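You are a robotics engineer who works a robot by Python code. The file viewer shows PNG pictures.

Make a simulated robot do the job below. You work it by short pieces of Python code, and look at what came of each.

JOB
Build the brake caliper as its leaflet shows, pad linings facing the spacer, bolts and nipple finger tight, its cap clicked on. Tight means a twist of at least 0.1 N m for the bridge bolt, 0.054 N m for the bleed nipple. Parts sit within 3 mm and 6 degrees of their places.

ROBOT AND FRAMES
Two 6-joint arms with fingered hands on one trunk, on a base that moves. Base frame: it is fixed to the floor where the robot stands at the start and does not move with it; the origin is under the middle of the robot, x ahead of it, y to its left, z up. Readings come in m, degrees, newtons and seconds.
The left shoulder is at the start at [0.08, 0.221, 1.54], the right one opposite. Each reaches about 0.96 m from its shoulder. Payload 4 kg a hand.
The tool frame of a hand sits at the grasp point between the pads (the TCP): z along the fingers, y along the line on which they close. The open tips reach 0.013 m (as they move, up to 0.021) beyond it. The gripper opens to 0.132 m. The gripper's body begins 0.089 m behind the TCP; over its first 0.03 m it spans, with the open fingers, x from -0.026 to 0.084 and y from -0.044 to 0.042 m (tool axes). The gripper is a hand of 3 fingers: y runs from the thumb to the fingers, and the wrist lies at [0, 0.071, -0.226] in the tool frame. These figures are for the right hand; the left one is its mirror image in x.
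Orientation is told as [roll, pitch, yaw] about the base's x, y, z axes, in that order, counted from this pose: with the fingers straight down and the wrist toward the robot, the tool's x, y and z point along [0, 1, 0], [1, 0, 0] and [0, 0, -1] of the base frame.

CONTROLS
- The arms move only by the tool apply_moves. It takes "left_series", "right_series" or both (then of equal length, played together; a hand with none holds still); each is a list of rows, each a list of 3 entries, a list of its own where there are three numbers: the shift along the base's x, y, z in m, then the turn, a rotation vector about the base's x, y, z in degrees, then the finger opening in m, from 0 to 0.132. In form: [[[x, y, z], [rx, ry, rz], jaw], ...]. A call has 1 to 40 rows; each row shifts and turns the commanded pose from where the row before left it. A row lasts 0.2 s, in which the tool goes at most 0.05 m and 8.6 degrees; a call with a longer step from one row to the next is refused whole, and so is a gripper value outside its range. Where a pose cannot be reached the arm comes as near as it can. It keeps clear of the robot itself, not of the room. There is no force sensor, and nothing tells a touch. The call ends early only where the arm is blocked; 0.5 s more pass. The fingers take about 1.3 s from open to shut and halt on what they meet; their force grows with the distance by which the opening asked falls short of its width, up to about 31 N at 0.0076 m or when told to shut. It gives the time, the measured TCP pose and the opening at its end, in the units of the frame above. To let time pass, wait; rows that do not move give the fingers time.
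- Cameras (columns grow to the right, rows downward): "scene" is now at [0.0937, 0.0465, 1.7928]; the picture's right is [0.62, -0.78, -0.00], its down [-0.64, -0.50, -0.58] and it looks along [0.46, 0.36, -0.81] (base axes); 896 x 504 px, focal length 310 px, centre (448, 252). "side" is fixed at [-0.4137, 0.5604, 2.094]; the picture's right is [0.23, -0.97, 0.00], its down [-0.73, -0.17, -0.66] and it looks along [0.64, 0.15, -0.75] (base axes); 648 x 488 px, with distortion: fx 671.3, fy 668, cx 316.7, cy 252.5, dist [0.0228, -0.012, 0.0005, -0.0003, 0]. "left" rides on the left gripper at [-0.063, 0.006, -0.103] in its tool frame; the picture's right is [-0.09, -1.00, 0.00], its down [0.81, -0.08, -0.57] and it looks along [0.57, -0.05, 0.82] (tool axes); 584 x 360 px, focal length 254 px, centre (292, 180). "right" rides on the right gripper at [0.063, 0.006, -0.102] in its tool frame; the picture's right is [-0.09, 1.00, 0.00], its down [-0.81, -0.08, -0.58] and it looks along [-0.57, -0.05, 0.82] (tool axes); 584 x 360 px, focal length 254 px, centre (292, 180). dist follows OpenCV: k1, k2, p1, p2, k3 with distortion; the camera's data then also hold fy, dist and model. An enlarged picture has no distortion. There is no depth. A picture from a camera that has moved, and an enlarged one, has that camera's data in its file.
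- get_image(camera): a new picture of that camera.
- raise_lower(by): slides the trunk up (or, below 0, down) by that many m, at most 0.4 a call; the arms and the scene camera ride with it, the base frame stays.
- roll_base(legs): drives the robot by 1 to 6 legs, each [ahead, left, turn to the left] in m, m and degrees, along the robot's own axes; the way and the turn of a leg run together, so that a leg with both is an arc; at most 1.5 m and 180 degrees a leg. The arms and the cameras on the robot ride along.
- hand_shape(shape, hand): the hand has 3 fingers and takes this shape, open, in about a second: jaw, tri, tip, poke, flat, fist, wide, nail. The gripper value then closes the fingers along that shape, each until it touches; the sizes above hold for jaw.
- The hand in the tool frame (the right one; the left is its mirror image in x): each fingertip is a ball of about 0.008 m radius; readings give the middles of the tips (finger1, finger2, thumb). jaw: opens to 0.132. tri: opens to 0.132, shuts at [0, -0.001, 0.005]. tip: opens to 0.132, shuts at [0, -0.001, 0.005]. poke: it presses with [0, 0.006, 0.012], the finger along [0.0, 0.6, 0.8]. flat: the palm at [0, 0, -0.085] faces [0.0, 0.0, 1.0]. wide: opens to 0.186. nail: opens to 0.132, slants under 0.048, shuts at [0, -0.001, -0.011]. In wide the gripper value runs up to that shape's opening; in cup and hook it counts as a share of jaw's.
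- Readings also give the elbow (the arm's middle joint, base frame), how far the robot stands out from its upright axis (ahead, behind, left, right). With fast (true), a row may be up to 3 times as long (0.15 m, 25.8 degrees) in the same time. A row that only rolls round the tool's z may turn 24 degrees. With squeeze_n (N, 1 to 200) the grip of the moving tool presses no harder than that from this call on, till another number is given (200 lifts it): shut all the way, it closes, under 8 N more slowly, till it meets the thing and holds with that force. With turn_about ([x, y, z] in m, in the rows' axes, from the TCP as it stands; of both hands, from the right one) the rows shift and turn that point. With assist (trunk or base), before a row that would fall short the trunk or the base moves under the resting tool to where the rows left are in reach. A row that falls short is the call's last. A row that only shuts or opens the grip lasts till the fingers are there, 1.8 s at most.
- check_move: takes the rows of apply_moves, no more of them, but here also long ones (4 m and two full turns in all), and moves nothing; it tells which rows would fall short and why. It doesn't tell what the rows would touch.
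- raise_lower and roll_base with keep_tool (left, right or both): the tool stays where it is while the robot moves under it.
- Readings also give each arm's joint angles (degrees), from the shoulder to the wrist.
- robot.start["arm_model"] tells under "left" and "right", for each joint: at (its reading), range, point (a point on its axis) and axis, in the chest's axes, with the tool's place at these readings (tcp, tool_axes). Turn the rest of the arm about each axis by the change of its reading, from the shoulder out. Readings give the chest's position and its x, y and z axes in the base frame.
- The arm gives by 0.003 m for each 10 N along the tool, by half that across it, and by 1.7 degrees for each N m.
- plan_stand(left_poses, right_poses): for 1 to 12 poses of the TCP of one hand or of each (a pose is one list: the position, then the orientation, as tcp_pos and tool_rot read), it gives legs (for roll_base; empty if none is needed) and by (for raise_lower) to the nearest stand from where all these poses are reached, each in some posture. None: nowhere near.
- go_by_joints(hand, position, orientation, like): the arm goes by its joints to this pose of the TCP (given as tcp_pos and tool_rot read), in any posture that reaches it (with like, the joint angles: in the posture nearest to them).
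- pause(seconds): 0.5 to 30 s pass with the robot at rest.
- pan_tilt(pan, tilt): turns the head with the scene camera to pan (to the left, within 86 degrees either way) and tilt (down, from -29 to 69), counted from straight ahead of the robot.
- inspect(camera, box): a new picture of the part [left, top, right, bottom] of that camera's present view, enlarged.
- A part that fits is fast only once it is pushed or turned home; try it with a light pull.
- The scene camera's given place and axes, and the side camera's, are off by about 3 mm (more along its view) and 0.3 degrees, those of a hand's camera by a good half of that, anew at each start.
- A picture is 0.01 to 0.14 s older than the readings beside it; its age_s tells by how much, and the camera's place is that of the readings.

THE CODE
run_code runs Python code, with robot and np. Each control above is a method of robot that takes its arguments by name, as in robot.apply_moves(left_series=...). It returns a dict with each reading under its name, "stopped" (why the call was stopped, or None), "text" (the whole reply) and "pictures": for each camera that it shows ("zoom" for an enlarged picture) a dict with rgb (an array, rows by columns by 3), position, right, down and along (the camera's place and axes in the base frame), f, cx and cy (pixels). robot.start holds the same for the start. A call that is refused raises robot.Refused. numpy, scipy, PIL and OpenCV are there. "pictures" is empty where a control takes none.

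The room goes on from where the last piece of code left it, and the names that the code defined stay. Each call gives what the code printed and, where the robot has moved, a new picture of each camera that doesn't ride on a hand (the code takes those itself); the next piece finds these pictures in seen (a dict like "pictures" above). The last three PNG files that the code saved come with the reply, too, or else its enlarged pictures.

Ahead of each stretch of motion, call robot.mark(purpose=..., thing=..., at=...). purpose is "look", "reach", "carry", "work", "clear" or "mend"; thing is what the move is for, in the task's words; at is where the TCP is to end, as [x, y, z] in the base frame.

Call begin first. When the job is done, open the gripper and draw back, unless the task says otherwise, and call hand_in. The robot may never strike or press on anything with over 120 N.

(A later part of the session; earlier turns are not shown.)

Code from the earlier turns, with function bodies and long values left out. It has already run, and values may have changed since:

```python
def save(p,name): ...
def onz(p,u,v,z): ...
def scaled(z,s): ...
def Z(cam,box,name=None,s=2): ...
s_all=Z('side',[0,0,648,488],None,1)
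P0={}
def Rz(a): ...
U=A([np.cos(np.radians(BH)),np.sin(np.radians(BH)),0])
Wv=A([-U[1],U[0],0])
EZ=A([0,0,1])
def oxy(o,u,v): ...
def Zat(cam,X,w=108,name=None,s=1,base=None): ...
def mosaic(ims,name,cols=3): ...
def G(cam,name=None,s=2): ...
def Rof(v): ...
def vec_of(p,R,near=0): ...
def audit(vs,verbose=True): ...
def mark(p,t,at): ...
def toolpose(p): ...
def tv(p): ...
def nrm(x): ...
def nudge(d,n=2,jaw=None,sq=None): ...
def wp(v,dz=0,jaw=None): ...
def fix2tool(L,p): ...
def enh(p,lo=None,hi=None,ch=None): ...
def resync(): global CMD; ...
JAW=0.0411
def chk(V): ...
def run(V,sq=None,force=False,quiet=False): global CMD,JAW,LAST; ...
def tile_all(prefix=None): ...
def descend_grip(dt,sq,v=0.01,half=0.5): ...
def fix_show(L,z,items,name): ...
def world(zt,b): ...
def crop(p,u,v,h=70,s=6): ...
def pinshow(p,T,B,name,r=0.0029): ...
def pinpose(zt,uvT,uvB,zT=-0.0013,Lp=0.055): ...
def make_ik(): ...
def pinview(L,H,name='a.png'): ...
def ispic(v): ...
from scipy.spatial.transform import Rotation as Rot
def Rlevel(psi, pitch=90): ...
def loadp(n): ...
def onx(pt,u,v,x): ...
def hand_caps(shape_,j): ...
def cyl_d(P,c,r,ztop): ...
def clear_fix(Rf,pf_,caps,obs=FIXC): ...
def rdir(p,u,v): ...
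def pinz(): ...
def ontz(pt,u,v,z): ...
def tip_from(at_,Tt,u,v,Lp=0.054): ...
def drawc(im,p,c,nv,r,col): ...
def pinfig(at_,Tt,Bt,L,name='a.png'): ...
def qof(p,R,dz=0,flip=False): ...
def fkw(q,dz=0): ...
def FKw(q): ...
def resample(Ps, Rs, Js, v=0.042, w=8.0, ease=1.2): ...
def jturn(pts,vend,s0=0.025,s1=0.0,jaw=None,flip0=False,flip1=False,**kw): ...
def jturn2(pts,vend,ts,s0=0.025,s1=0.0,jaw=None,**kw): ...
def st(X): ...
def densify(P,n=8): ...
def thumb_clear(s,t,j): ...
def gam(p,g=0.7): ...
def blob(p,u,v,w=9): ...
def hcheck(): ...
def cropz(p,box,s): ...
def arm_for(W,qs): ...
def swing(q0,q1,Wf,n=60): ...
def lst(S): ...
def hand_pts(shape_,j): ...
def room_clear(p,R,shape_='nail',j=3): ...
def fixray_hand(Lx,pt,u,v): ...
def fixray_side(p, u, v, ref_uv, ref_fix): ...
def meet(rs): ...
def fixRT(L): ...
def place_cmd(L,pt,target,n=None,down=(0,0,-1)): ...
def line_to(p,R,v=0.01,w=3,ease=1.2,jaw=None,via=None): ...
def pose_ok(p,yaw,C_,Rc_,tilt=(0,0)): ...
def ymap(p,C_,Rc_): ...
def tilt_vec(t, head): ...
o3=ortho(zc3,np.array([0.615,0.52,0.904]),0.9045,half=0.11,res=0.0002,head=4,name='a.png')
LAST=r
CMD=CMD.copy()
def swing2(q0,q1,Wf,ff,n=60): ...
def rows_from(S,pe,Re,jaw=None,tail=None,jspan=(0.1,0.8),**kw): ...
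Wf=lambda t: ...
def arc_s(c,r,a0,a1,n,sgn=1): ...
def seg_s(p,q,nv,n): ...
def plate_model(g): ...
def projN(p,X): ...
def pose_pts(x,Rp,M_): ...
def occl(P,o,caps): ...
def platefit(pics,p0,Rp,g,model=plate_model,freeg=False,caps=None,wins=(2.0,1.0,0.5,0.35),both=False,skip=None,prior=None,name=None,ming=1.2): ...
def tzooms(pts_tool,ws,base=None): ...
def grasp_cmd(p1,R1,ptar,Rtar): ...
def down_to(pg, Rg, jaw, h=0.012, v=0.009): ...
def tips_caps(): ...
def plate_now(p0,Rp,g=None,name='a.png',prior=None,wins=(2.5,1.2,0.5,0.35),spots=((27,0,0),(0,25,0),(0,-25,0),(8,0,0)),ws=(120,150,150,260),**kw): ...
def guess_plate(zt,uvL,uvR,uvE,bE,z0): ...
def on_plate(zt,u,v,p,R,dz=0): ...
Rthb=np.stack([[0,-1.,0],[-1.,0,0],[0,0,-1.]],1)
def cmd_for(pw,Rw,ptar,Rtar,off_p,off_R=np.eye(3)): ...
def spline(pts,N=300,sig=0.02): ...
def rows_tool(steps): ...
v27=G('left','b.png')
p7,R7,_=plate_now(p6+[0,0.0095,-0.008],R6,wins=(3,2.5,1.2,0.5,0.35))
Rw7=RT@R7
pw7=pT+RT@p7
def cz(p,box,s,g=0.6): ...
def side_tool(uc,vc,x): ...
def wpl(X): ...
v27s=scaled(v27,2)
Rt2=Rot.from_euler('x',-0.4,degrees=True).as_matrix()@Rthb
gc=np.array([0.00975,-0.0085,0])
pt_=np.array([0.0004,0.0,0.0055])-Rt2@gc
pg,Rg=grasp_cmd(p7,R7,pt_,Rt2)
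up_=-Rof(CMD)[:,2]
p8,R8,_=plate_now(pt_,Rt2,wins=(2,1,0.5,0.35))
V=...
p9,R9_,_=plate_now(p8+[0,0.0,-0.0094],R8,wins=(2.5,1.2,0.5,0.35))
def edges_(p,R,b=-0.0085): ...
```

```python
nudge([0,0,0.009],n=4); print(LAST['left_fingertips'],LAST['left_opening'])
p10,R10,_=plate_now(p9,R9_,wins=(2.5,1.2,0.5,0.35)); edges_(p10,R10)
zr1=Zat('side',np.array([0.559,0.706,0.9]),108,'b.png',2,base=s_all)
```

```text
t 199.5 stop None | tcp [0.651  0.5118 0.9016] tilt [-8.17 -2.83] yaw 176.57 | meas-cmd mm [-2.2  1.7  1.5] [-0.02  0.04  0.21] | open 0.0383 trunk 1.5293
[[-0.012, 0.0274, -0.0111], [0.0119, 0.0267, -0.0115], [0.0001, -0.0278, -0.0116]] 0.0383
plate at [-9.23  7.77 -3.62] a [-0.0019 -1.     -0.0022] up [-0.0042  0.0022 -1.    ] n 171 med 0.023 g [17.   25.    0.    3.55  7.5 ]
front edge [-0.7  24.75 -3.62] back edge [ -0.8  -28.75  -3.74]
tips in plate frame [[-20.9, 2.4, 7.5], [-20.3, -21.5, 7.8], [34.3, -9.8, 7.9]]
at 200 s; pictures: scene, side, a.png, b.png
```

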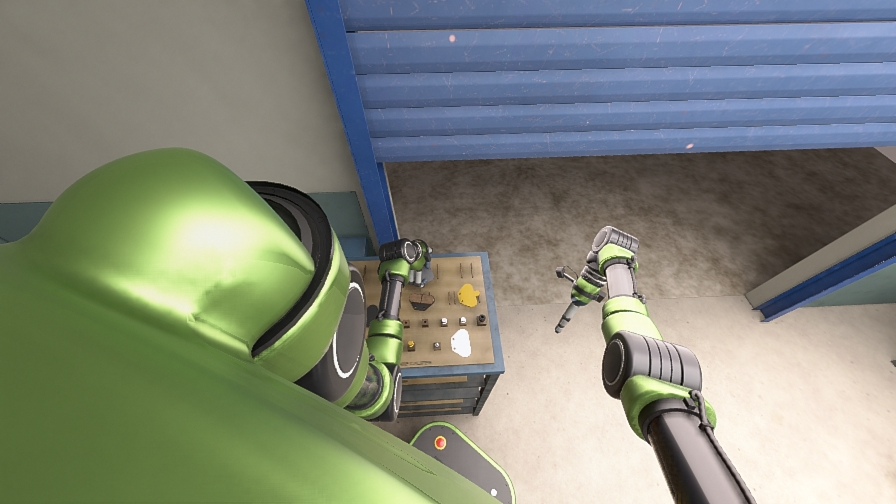

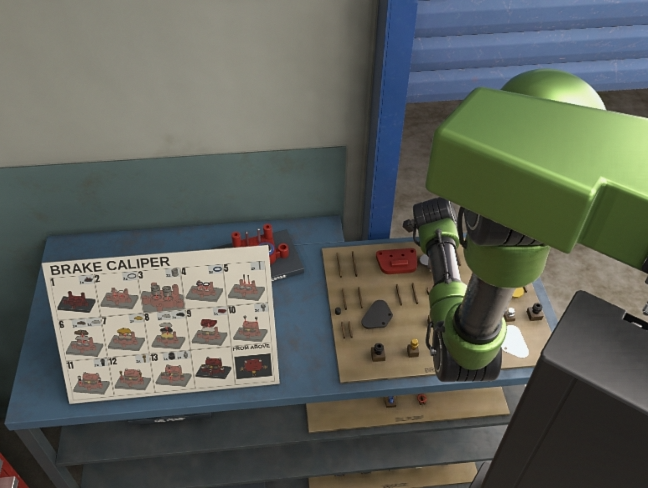

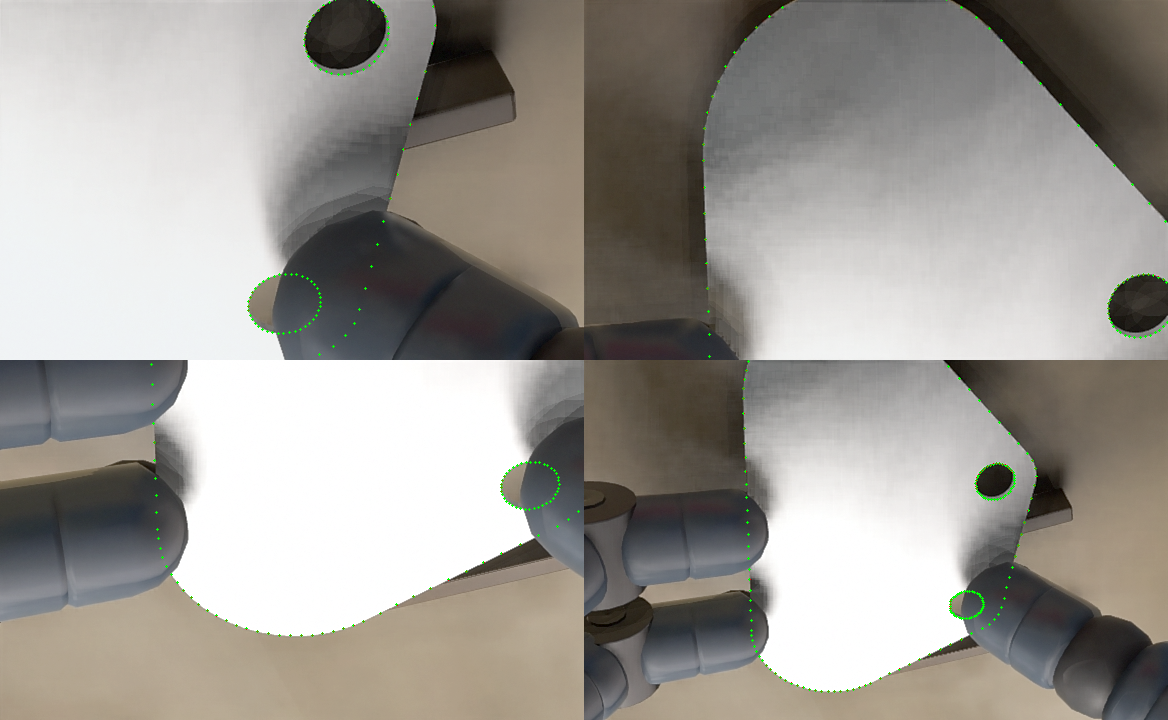

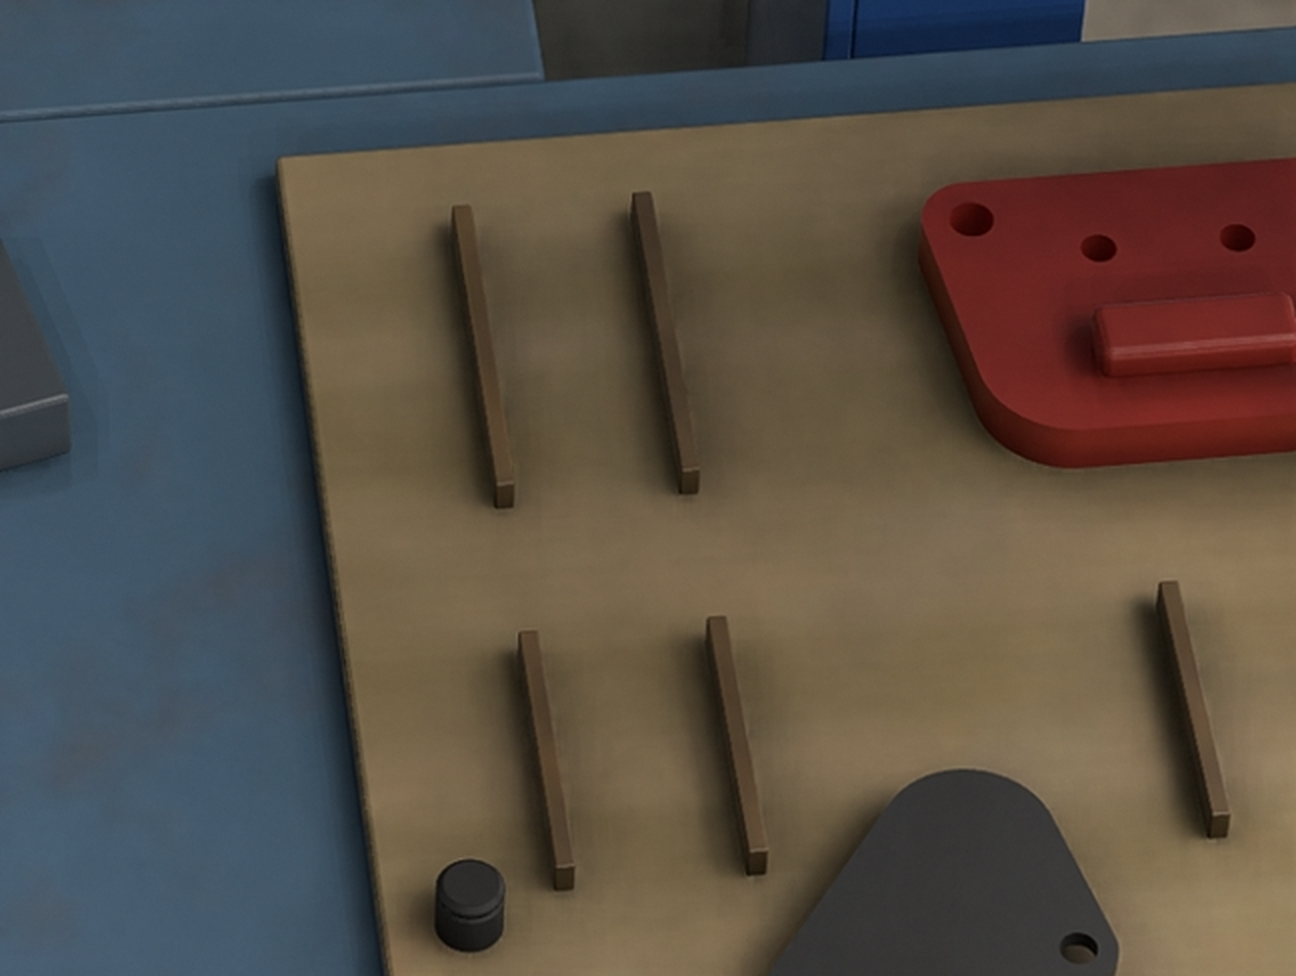

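```python
import inspect as _ins
import dis
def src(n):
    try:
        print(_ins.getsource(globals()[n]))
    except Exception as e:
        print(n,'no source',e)
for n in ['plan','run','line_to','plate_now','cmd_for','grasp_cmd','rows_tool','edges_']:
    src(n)
```

```text
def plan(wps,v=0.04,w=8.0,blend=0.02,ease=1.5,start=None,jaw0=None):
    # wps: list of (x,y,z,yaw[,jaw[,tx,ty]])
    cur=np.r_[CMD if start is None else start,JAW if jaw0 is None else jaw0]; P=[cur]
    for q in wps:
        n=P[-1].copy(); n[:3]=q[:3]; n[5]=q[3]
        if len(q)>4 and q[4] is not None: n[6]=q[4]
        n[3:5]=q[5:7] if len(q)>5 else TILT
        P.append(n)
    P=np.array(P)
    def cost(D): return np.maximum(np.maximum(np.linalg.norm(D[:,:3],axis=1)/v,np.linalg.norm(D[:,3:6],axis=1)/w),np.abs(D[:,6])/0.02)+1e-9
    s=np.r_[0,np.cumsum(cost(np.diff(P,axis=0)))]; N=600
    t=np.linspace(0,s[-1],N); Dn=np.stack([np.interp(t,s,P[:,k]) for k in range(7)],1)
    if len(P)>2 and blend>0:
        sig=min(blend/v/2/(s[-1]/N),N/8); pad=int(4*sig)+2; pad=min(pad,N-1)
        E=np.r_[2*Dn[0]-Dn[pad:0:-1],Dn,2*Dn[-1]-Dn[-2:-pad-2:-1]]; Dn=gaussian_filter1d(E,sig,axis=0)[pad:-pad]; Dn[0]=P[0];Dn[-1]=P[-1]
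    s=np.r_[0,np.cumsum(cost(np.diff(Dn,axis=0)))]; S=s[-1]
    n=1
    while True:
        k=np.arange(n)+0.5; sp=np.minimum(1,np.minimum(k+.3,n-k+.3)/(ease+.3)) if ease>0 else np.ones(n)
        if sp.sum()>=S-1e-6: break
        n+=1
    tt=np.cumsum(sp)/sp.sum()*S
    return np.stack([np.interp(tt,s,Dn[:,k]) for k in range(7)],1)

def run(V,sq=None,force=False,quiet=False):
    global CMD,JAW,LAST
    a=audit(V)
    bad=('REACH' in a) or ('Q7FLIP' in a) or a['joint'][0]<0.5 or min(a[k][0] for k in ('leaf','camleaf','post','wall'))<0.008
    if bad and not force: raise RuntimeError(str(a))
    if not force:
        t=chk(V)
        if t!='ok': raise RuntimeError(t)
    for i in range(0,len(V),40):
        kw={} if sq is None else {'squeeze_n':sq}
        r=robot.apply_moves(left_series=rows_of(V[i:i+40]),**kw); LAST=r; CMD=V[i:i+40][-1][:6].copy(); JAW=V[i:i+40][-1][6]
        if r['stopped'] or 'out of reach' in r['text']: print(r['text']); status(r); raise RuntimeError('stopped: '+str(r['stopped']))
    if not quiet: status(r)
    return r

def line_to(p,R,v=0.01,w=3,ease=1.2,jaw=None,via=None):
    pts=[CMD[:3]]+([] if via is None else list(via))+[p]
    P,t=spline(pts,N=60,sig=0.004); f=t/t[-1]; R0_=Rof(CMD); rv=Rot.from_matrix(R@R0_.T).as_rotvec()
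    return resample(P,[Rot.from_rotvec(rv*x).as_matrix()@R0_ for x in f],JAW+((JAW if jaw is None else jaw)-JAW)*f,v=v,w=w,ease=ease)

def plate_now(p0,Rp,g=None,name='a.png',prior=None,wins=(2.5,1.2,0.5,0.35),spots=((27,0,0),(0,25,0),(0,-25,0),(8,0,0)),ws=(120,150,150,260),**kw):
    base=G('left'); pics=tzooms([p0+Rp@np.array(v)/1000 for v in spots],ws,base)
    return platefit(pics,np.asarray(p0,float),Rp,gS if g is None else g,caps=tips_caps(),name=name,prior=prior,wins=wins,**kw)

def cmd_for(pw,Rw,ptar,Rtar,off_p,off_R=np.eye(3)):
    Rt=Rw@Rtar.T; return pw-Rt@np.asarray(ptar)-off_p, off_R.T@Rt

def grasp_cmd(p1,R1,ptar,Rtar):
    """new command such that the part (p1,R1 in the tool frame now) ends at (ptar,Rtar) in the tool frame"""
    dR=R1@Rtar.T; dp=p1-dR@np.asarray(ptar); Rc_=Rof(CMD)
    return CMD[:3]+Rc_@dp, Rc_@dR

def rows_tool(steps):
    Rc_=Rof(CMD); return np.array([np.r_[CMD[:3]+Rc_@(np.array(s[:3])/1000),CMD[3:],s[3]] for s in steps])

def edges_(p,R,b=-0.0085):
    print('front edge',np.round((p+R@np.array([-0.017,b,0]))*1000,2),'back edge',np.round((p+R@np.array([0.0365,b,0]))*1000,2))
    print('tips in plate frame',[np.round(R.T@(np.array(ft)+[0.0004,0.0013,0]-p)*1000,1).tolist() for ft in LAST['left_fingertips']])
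at 200 s; pictures: none, as the robot has not moved
```

```python
pl=G('left','a.png',2)
ps=G('side','b.png',2)
pc=G('scene','c.png',1.5)
print(pl.keys() if hasattr(pl,'keys') else type(pl))
print({k:v for k,v in LAST.items() if k not in('text','pictures')})
```

```text
dict_keys(['position', 'right', 'down', 'along', 'f', 'cx', 'cy', 'age_s', 'rgb'])
{'stopped': None, 'time': 199.5, 'left_tcp_pos': [0.651, 0.5118, 0.9016], 'left_tool_rot': [8.0, 3.3, 176.8], 'left_opening': 0.0383, 'left_shape': 'nail', 'left_fingertips': [[-0.012, 0.0274, -0.0111], [0.0119, 0.0267, -0.0115], [0.0001, -0.0278, -0.0116]], 'left_joint angles': [36.6, -2.3, 0.0, 93.4, 23.3, -52.6, 157.2], 'left_elbow': [0.2342, 0.4654, 1.1517], 'right_tcp_pos': [0.6165, 0.0601, 0.976], 'right_tool_rot': [-0.1, 0.2, -22.0], 'right_opening': 0.1318, 'right_shape': 'jaw', 'right_fingertips': [[0.0123, 0.0743, 0.0048], [-0.0126, 0.0739, 0.0047], [0.0, -0.0755, 0.0044]], 'right_joint angles': [-20.9, 48.6, 0.0, 29.9, 14.7, -115.8, 22.8], 'right_elbow': [0.3538, 0.0406, 1.3082], "left joints allow a turn about the tool's z of": [110.0, -10.0], 'trunk travel left (down, up)': [-0.781, 0.059], 'robot x, y, heading': [0.0556, 0.2851, -22.2], 'stands out': [0.739, 0.29, 0.536, 0.312], 'chest position': [0.0588, 0.283, 1.5293], 'chest axes': [[0.9265, -0.3762, -0.0028], [0.3762, 0.9265, -0.0011], [0.003, -0.0001, 1.0]], 'head pan, tilt': [38.4, 54.2]}
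at 200 s; pictures: a.png, b.png, c.png
```

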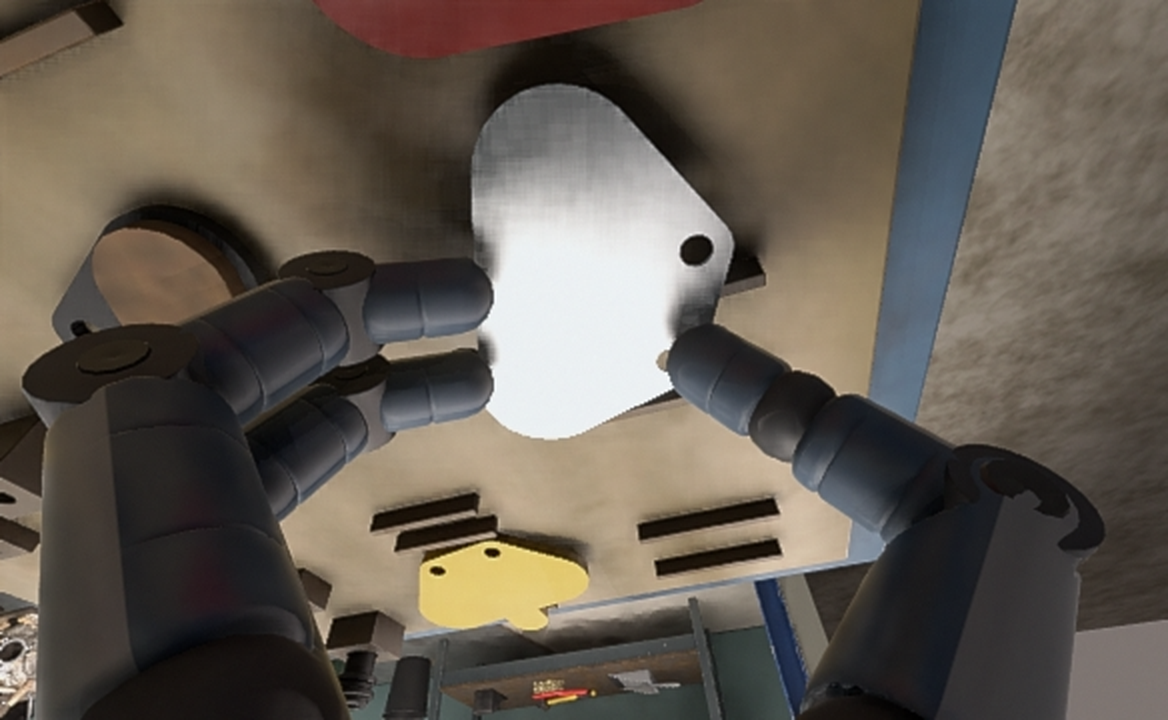

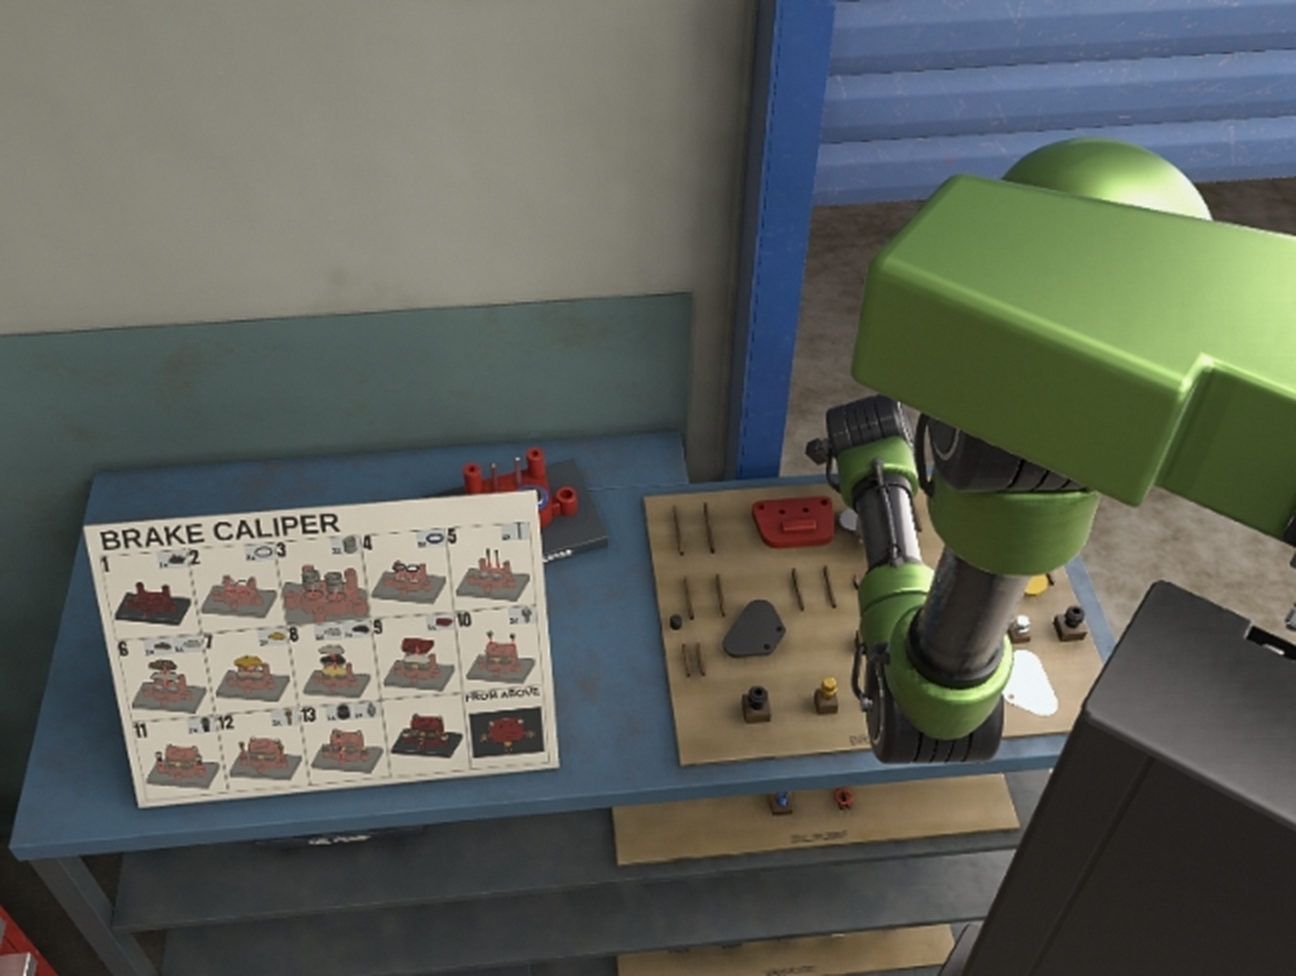

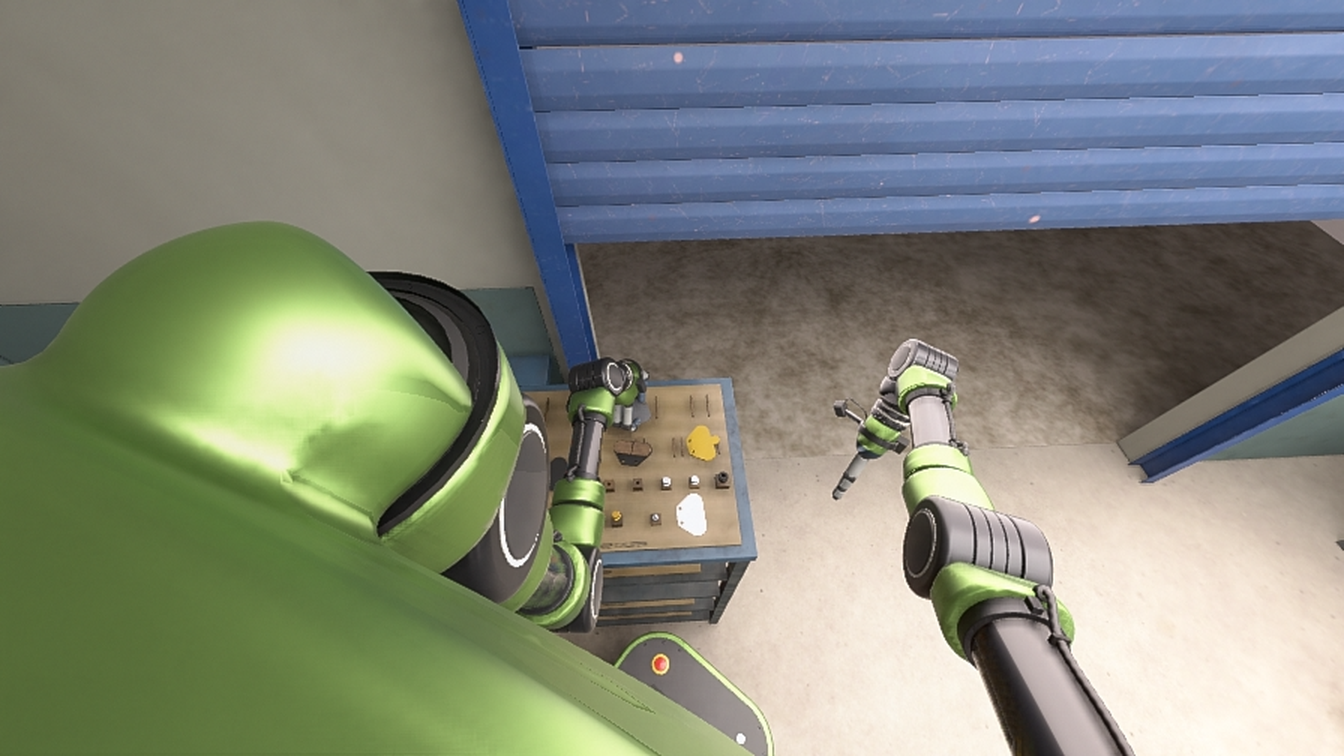

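```python
for uv in [(505,485),(689,471),(462,208),(642,195)]:
    X=onz(zr1,*uv,0.8875+0.008+0.008); print(uv,X.round(4),'uw',round(X@U,4),round(X@Wv,4))
save(zr1,'a.png')
pl=G('left'); print(tv(pl)-CMD)
p,R,g=plate_now(p10,R10,name='b.png')
edges_(p,R)
```

```text
(505, 485) [0.5506 0.7329 0.9035] uw 0.757 0.517
(689, 471) [0.5623 0.6989 0.9035] uw 0.7571 0.4811
(462, 208) [0.6186 0.7562 0.9035] uw 0.8288 0.5172
(642, 195) [0.6303 0.7219 0.9035] uw 0.8289 0.481
[-0.0035  0.001   0.0001 -0.0846  0.065   0.1002]
plate at [-9.24  7.76 -3.62] a [-0.0019 -1.     -0.0014] up [-0.0039  0.0014 -1.    ] n 173 med 0.021 g [17.   25.    0.    3.55  7.5 ]
front edge [-0.7  24.74 -3.63] back edge [ -0.81 -28.76  -3.71]
tips in plate frame [[-20.9, 2.4, 7.5], [-20.3, -21.5, 7.8], [34.3, -9.8, 7.9]]
at 200 s; pictures: a.png, b.png
```

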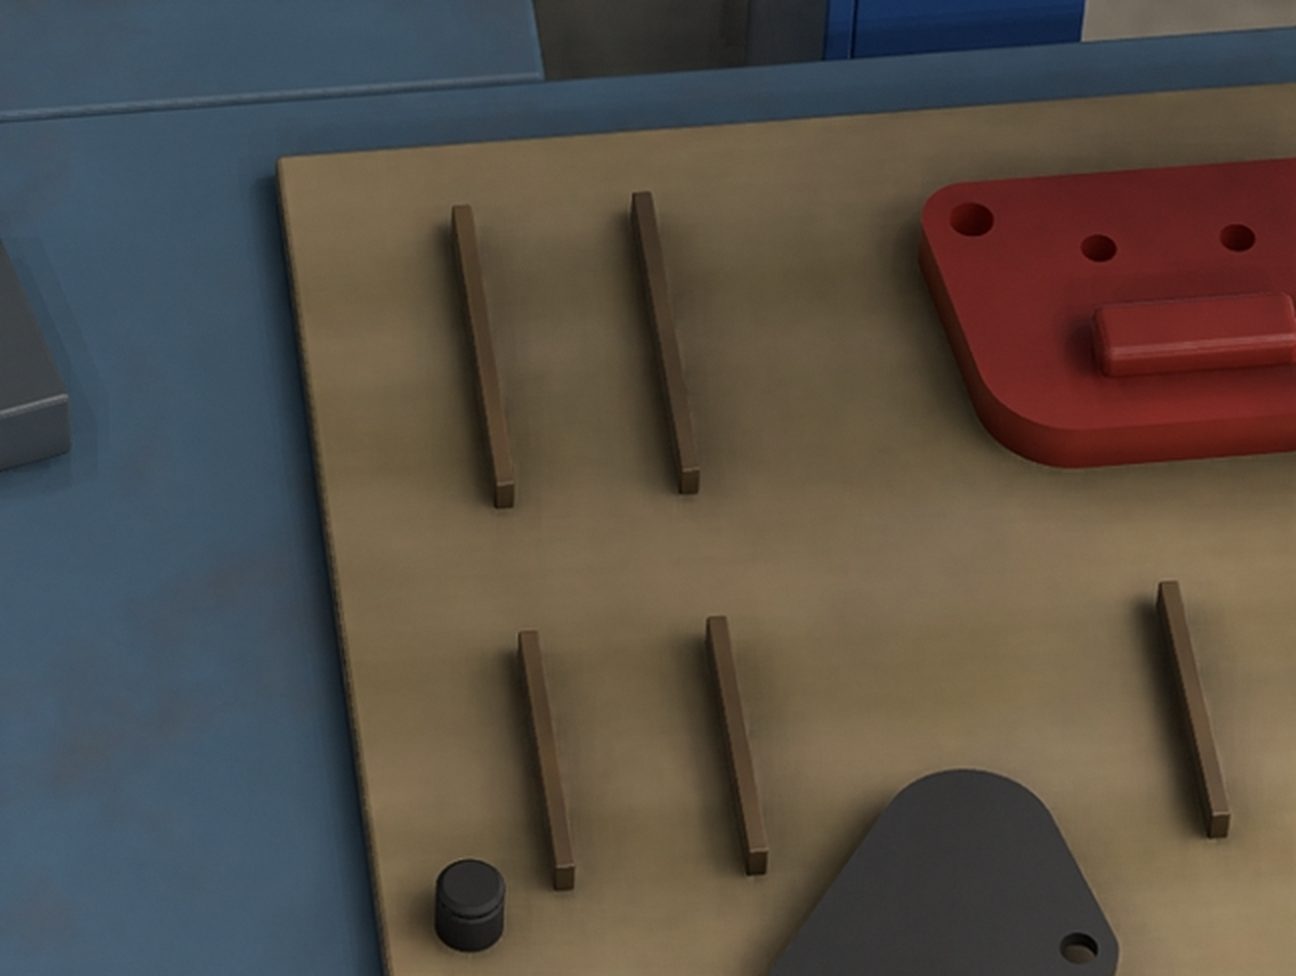

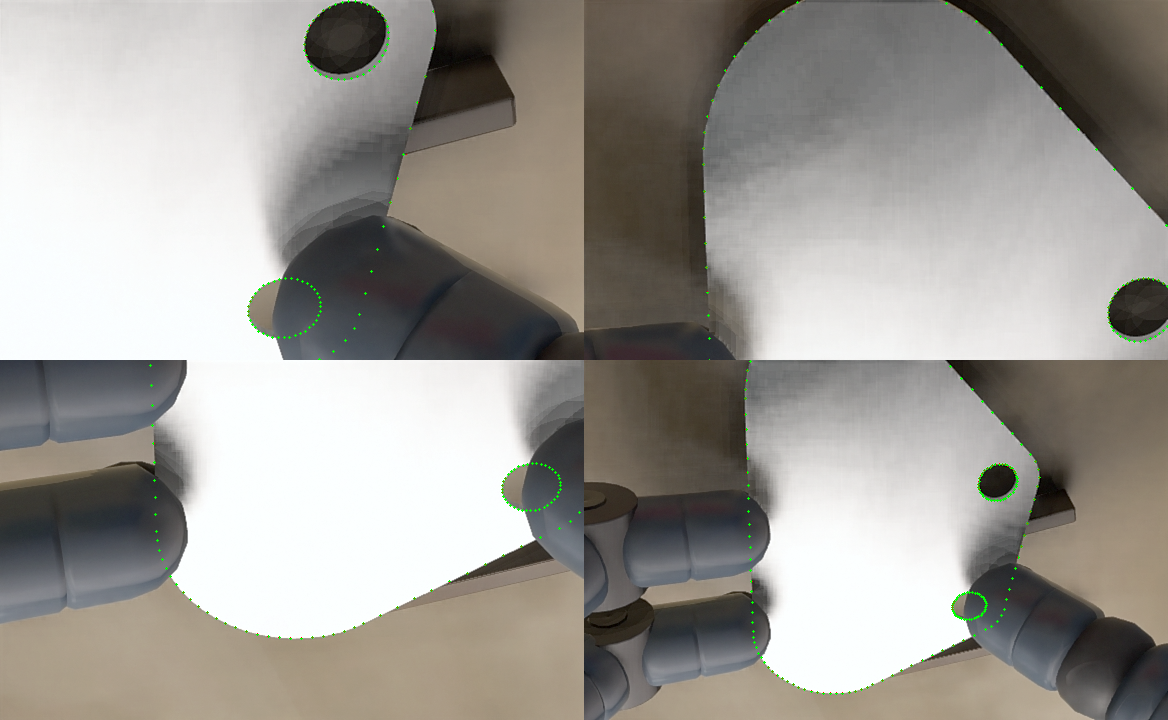

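```python
print({k:v for k,v in P0.items()})
print('cap',onz(zr1,470,930,0.8955))
for uv in [(528,635),(716,620),(563,868),(756,853)]:
    X=onz(zr1,*uv,0.9035); print(uv,X.round(4),'uw',round(X@U,4),round(X@Wv,4))
p10,R10=p,R
# target: shim frame origin
uF=0.757; wC=0.499
pw=U*(uF+0.012)+Wv*(wC+0.003)+EZ*(0.8955+0.0012+0.022)
Rw=Rz(18.75)
off=(tv(pl)-CMD)[:3]
pg,Rg=cmd_for(pw,Rw,p10,R10,np.array([-0.003,0.0,0.001]))
print(vec_of(pg,Rg,199))
V=line_to(pg,Rg,v=0.03,w=5,via=[CMD[:3]+[0,0,0.04],np.r_[pg[:2]+0.04*(CMD[:2]-pg[:2])/np.linalg.norm(CMD[:2]-pg[:2]),0.945]])
print(V.round(4)); print(audit(V)); print(chk(V))
print([qof(v[:3],Rof(v)).round(1) for v in V[[0,-1]]])
```

```text
{'matBL': array([0.6281, 0.7947, 0.897 ]), 'matBR': array([0.7808, 0.3559, 0.897 ]), 'matFR': array([0.4322, 0.2387, 0.897 ]), 'matFL': array([0.2814, 0.6766, 0.897 ]), 'seal1': array([0.559 , 0.7059, 0.9   ]), 'seal2': array([0.4833, 0.2827, 0.898 ]), 'pist1': array([0.3493, 0.6523, 0.925 ]), 'pist2': array([0.3952, 0.4298, 0.925 ]), 'boot1': array([0.4655, 0.5497, 0.9   ]), 'boot2': array([0.7015, 0.421 , 0.904 ]), 'pin1': array([0.4696, 0.5125, 0.95  ]), 'pin2': array([0.4876, 0.4595, 0.95  ]), 'shim1': array([0.6562, 0.5086, 0.904 ]), 'shim2': array([0.4633, 0.3406, 0.898 ]), 'padA': array([0.5499, 0.4943, 0.91  ]), 'padB': array([0.4596, 0.6328, 0.905 ]), 'spacer': array([0.6138, 0.3597, 0.907 ]), 'bridge': array([0.6218, 0.6145, 0.91  ]), 'bolt1': array([0.5042, 0.4056, 0.925 ]), 'bolt2': array([0.5232, 0.3532, 0.925 ]), 'sl1': array([0.3597, 0.6139, 0.935 ]), 'sl2': array([0.5405, 0.2994, 0.935 ]), 'gp1': array([0.385 , 0.5439, 0.94  ]), 'gp2': array([0.4086, 0.4743, 0.94  ]), 'nip': array([0.4303, 0.4055, 0.925 ]), 'cap': array([0.4514, 0.7186, 0.908 ])}
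cap [0.4508 0.7181 0.8955]
(528, 635) [0.5154 0.7209 0.9035] uw 0.7198 0.517
(716, 620) [0.5273 0.6868 0.9035] uw 0.7201 0.4808
(563, 868) [0.4629 0.7032 0.9035] uw 0.6644 0.5171
(756, 853) [0.4747 0.6689 0.9035] uw 0.6645 0.4809
[  0.5801   0.7163   0.914    0.1884   0.1488 198.6422]
[[  0.6532   0.5101   0.9115  -7.7791  -2.802  177.3027   0.032 ]
 [  0.6529   0.5109   0.9386  -6.8709  -2.6291 179.618    0.032 ]
 [  0.6441   0.5357   0.9409  -5.972   -2.4199 181.9273   0.032 ]
 [  0.635    0.5613   0.9416  -5.1021  -2.1804 184.1828   0.032 ]
 [  0.6259   0.587    0.9423  -4.2424  -1.9068 186.4365   0.032 ]
 [  0.6168   0.6127   0.9431  -3.3941  -1.5996 188.6888   0.032 ]
 [  0.6077   0.6384   0.9438  -2.5585  -1.2593 190.9399   0.032 ]
 [  0.5986   0.664    0.9446  -1.737   -0.8864 193.1901   0.032 ]
 [  0.5903   0.6875   0.9377  -0.9251  -0.4786 195.4557   0.032 ]
 [  0.5831   0.7078   0.921   -0.1355  -0.0421 197.705    0.032 ]
 [  0.5801   0.7163   0.914    0.1884   0.1488 198.6422   0.032 ]]
{'joint': (6.133, 1), 'elbow': (93.627, 10), 'leaf': (0.137, 10), 'camleaf': (0.182, 10), 'post': (0.055, 5), 'wall': (0.135, 5)}
ok
[array([ 35.3,  -1.5,   0. ,  93.9,  20.6, -53.2, 160.4]), array([ 59.6,   0.3,   0. ,  93.5,  14.2, -56.2, 157.1])]
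at 200 s; pictures: scene, side
```

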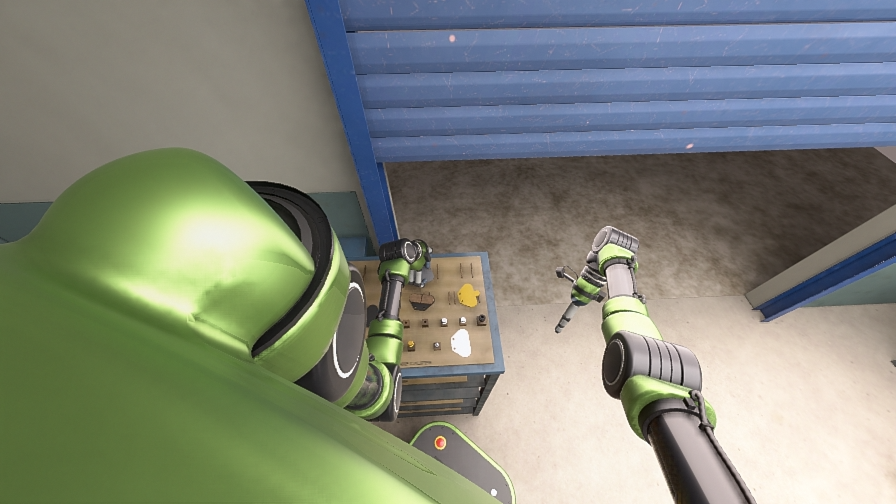

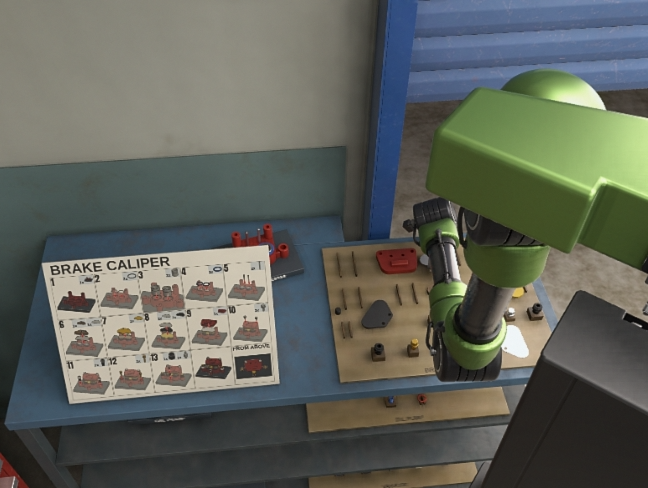

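```python
mark('mend','shim',pg)
run(V)
pl=G('left','a.png',2); print(tv(pl)-CMD)
p,R,g=plate_now(p10,R10,name='b.png'); edges_(p,R)
```

```text
t 202.6 stop None | tcp [0.5772 0.717  0.9144] tilt [0.06 0.13] yaw 198.5 | meas-cmd mm [-2.9  0.7  0.4] [-0.13 -0.02 -0.14] | open 0.0383 trunk 1.5292
[-0.0025  0.0021  0.0009 -0.1311 -0.0326 -0.1359]
plate at [-9.26  7.75 -3.56] a [-0.0003 -1.     -0.0014] up [-0.0062  0.0014 -1.    ] n 166 med 0.026 g [17.   25.    0.    3.55  7.5 ]
front edge [-0.76 24.75 -3.59] back edge [ -0.77 -28.75  -3.67]
tips in plate frame [[-20.9, 2.3, 7.6], [-20.2, -21.6, 7.8], [34.3, -9.8, 7.9]]
at 203 s; pictures: scene, side, a.png, b.png
```

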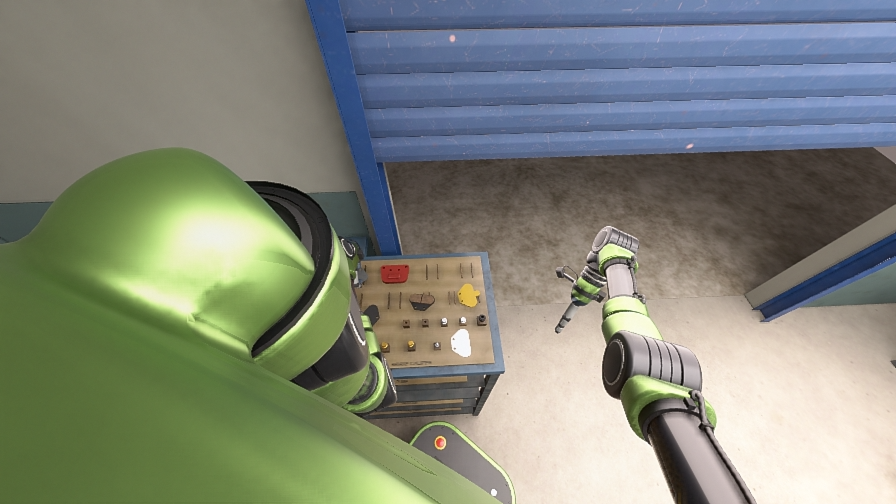

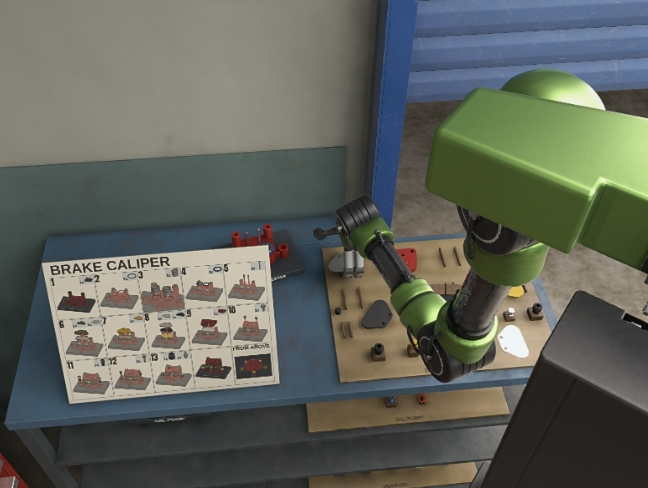

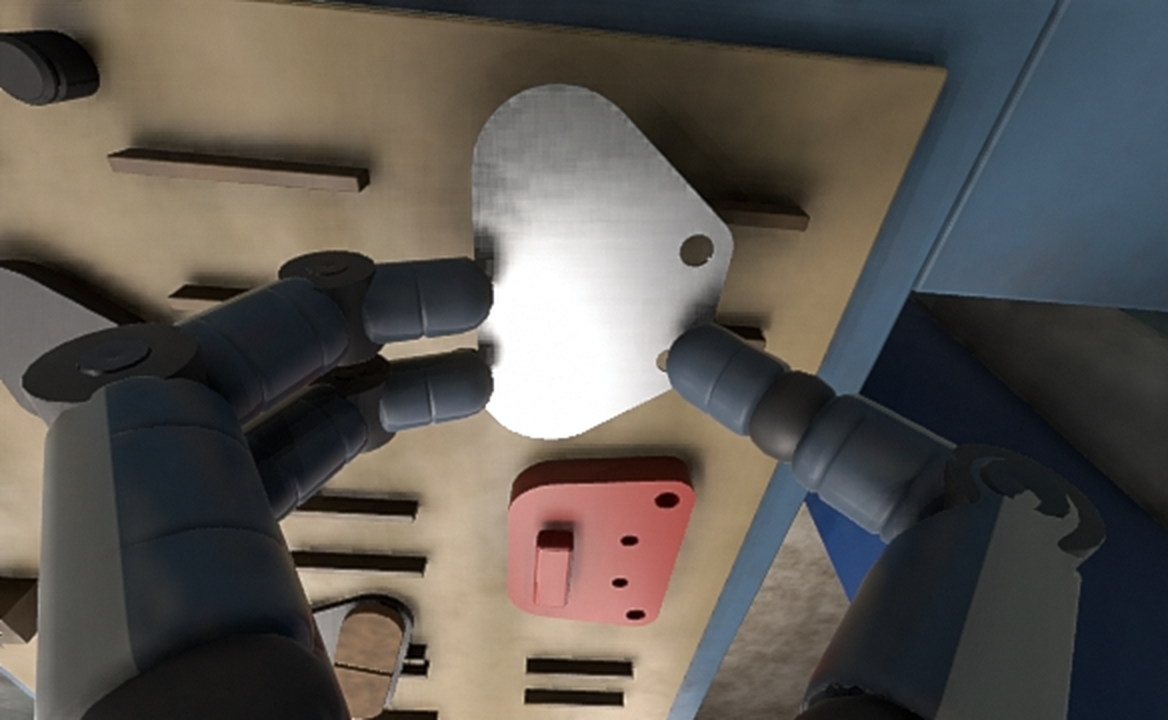

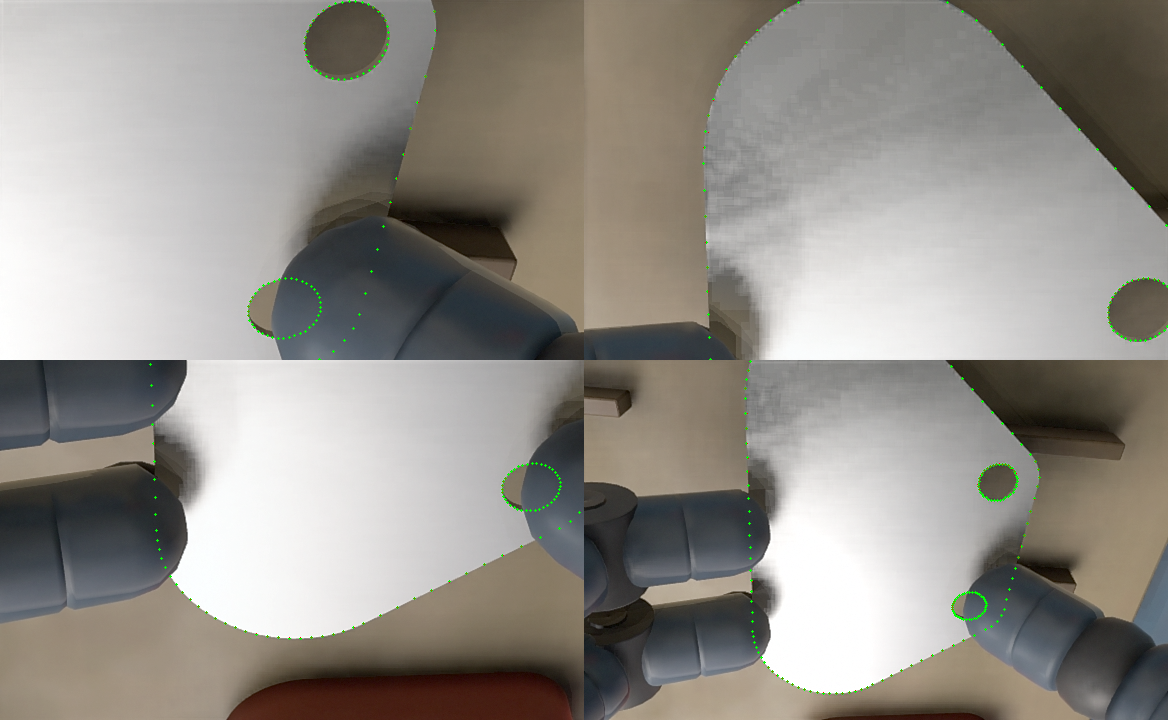

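```python
zA=Z('left',[350,85,420,128],None,1); zB=Z('left',[340,150,410,193],None,1); zC=Z('left',[135,65,205,108],None,1); zD=Z('left',[40,58,110,101],None,1)
mosaic([gam(z)['rgb'] for z in (zA,zB,zC,zD)],'a.png',2)
print(zA['rgb'].shape)
```

```text
(360, 584, 3)
at 203 s; pictures: a.png
```

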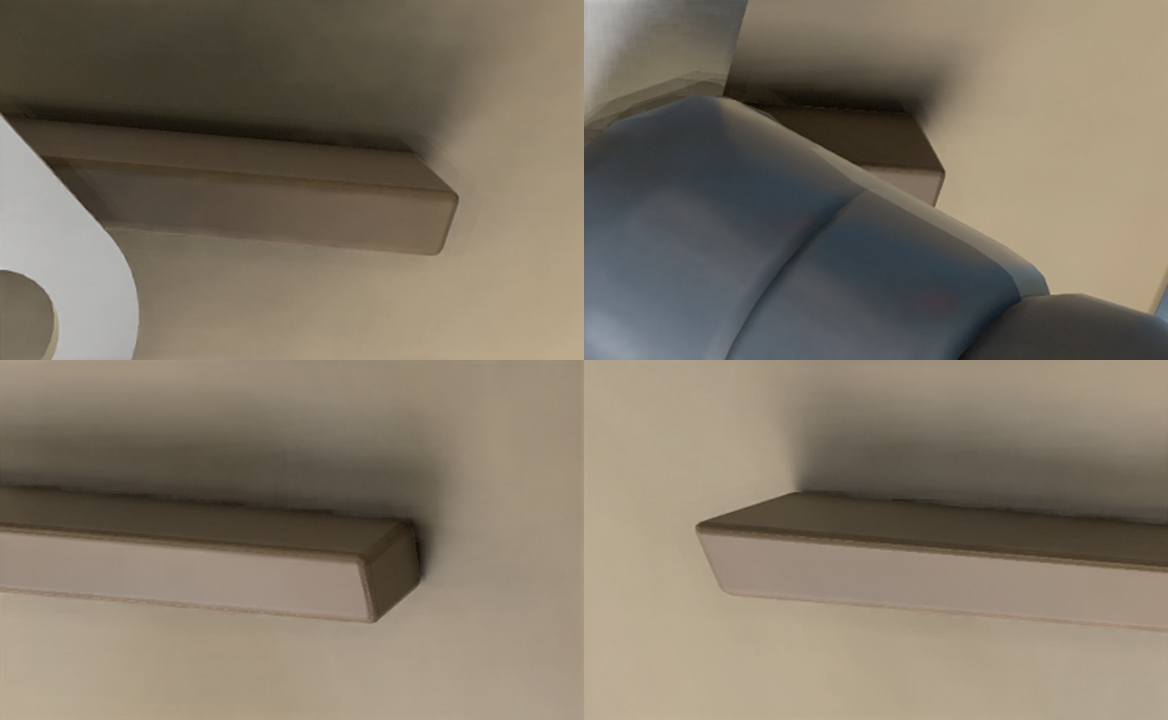

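```python
def uw(X): return np.round([X@U*1000,X@Wv*1000,X[2]*1000],1)
for zz in (0.8935,0.8955,0.8975):
    pts=[onz(zA,460,192,zz),onz(zA,441,257,zz),onz(zB,947-584,171,zz),onz(zC,363,557-360,zz),onz(zC,374,624-360,zz),onz(zD,695-584,523-360,zz),onz(zD,724-584,596-360,zz)]
    print(zz,[uw(x).tolist() for x in pts])
print('base', uw(onz(zA,416,152,0.8875)),uw(onz(zB,910-584,113,0.8875)),uw(onz(zC,413,520-360,0.8875)),uw(onz(zD,797-584,492-360,0.8875)))
pT,RT=toolpose(zA if False else pl); print('shim origin',uw(pT+RT@p),'a',RT@R[:,0],np.degrees(np.arctan2(*(RT@R[:,0])[[1,0]])),'up',RT@R[:,2])
```

```text
0.8935 [[832.3, 519.4, 893.5], [832.5, 515.3, 893.5], [832.5, 482.2, 893.5], [721.4, 518.9, 893.5], [721.4, 515.1, 893.5], [664.1, 518.9, 893.5], [663.9, 514.9, 893.5]]
0.8955 [[831.3, 520.0, 895.5], [831.6, 516.0, 895.5], [831.5, 483.4, 895.5], [722.2, 519.5, 895.5], [722.2, 515.8, 895.5], [665.8, 519.5, 895.5], [665.7, 515.6, 895.5]]
0.8975 [[830.4, 520.6, 897.5], [830.6, 516.7, 897.5], [830.6, 484.6, 897.5], [723.0, 520.2, 897.5], [723.0, 516.5, 897.5], [667.5, 520.1, 897.5], [667.4, 516.2, 897.5]]
base [831.6 519.7 887.5] [831.3 483.1 887.5] [722.2 519.5 887.5] [665.5 519.3 887.5]
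shim origin [770.2 503.9 918.5] a [ 0.9482  0.3177 -0.0002] 18.521915938706044 up [-0.0013  0.0044  1.    ]
at 203 s; pictures: none, as the robot has not moved
```

```python
p10,R10=p,R
V=rows_tool([(0,0,6,0.032),(0,0,14,0.032),(0,0,19,0.032),(0,0,20.5,0.032)])
mark('mend','shim',V[-1])
run(V)
pl=G('left','a.png',2); print(tv(pl)-CMD)
p,R,g=plate_now(p10,R10,name='b.png'); edges_(p,R)
pT,RT=toolpose(pl); print('shim origin',uw(pT+RT@p),'up',RT@R[:,2])
zA=Z('left',[350,95,450,157],None,2); save(gam(zA),'c.png')
```

```text
t 203.7 stop None | tcp [0.5759 0.7192 0.8944] tilt [0.06 0.13] yaw 198.5 | meas-cmd mm [-4.2  2.8  0.9] [-0.13 -0.02 -0.14] | open 0.0383 trunk 1.5292
[-0.0042  0.0015 -0.0008 -0.0379  0.0728 -0.2573]
plate at [-9.24  7.75 -3.69] a [-0.0018 -1.      0.0001] up [-0.0022 -0.0001 -1.    ] n 172 med 0.024 g [17.   25.    0.    3.55  7.5 ]
front edge [-0.71 24.73 -3.71] back edge [ -0.8  -28.77  -3.7 ]
tips in plate frame [[-20.9, 2.4, 7.4], [-20.3, -21.5, 7.8], [34.2, -9.8, 7.9]]
shim origin [768.3 504.  896.5] up [ 0.0033 -0.0005  1.    ]
at 204 s; pictures: scene, side, a.png, b.png, c.png
```

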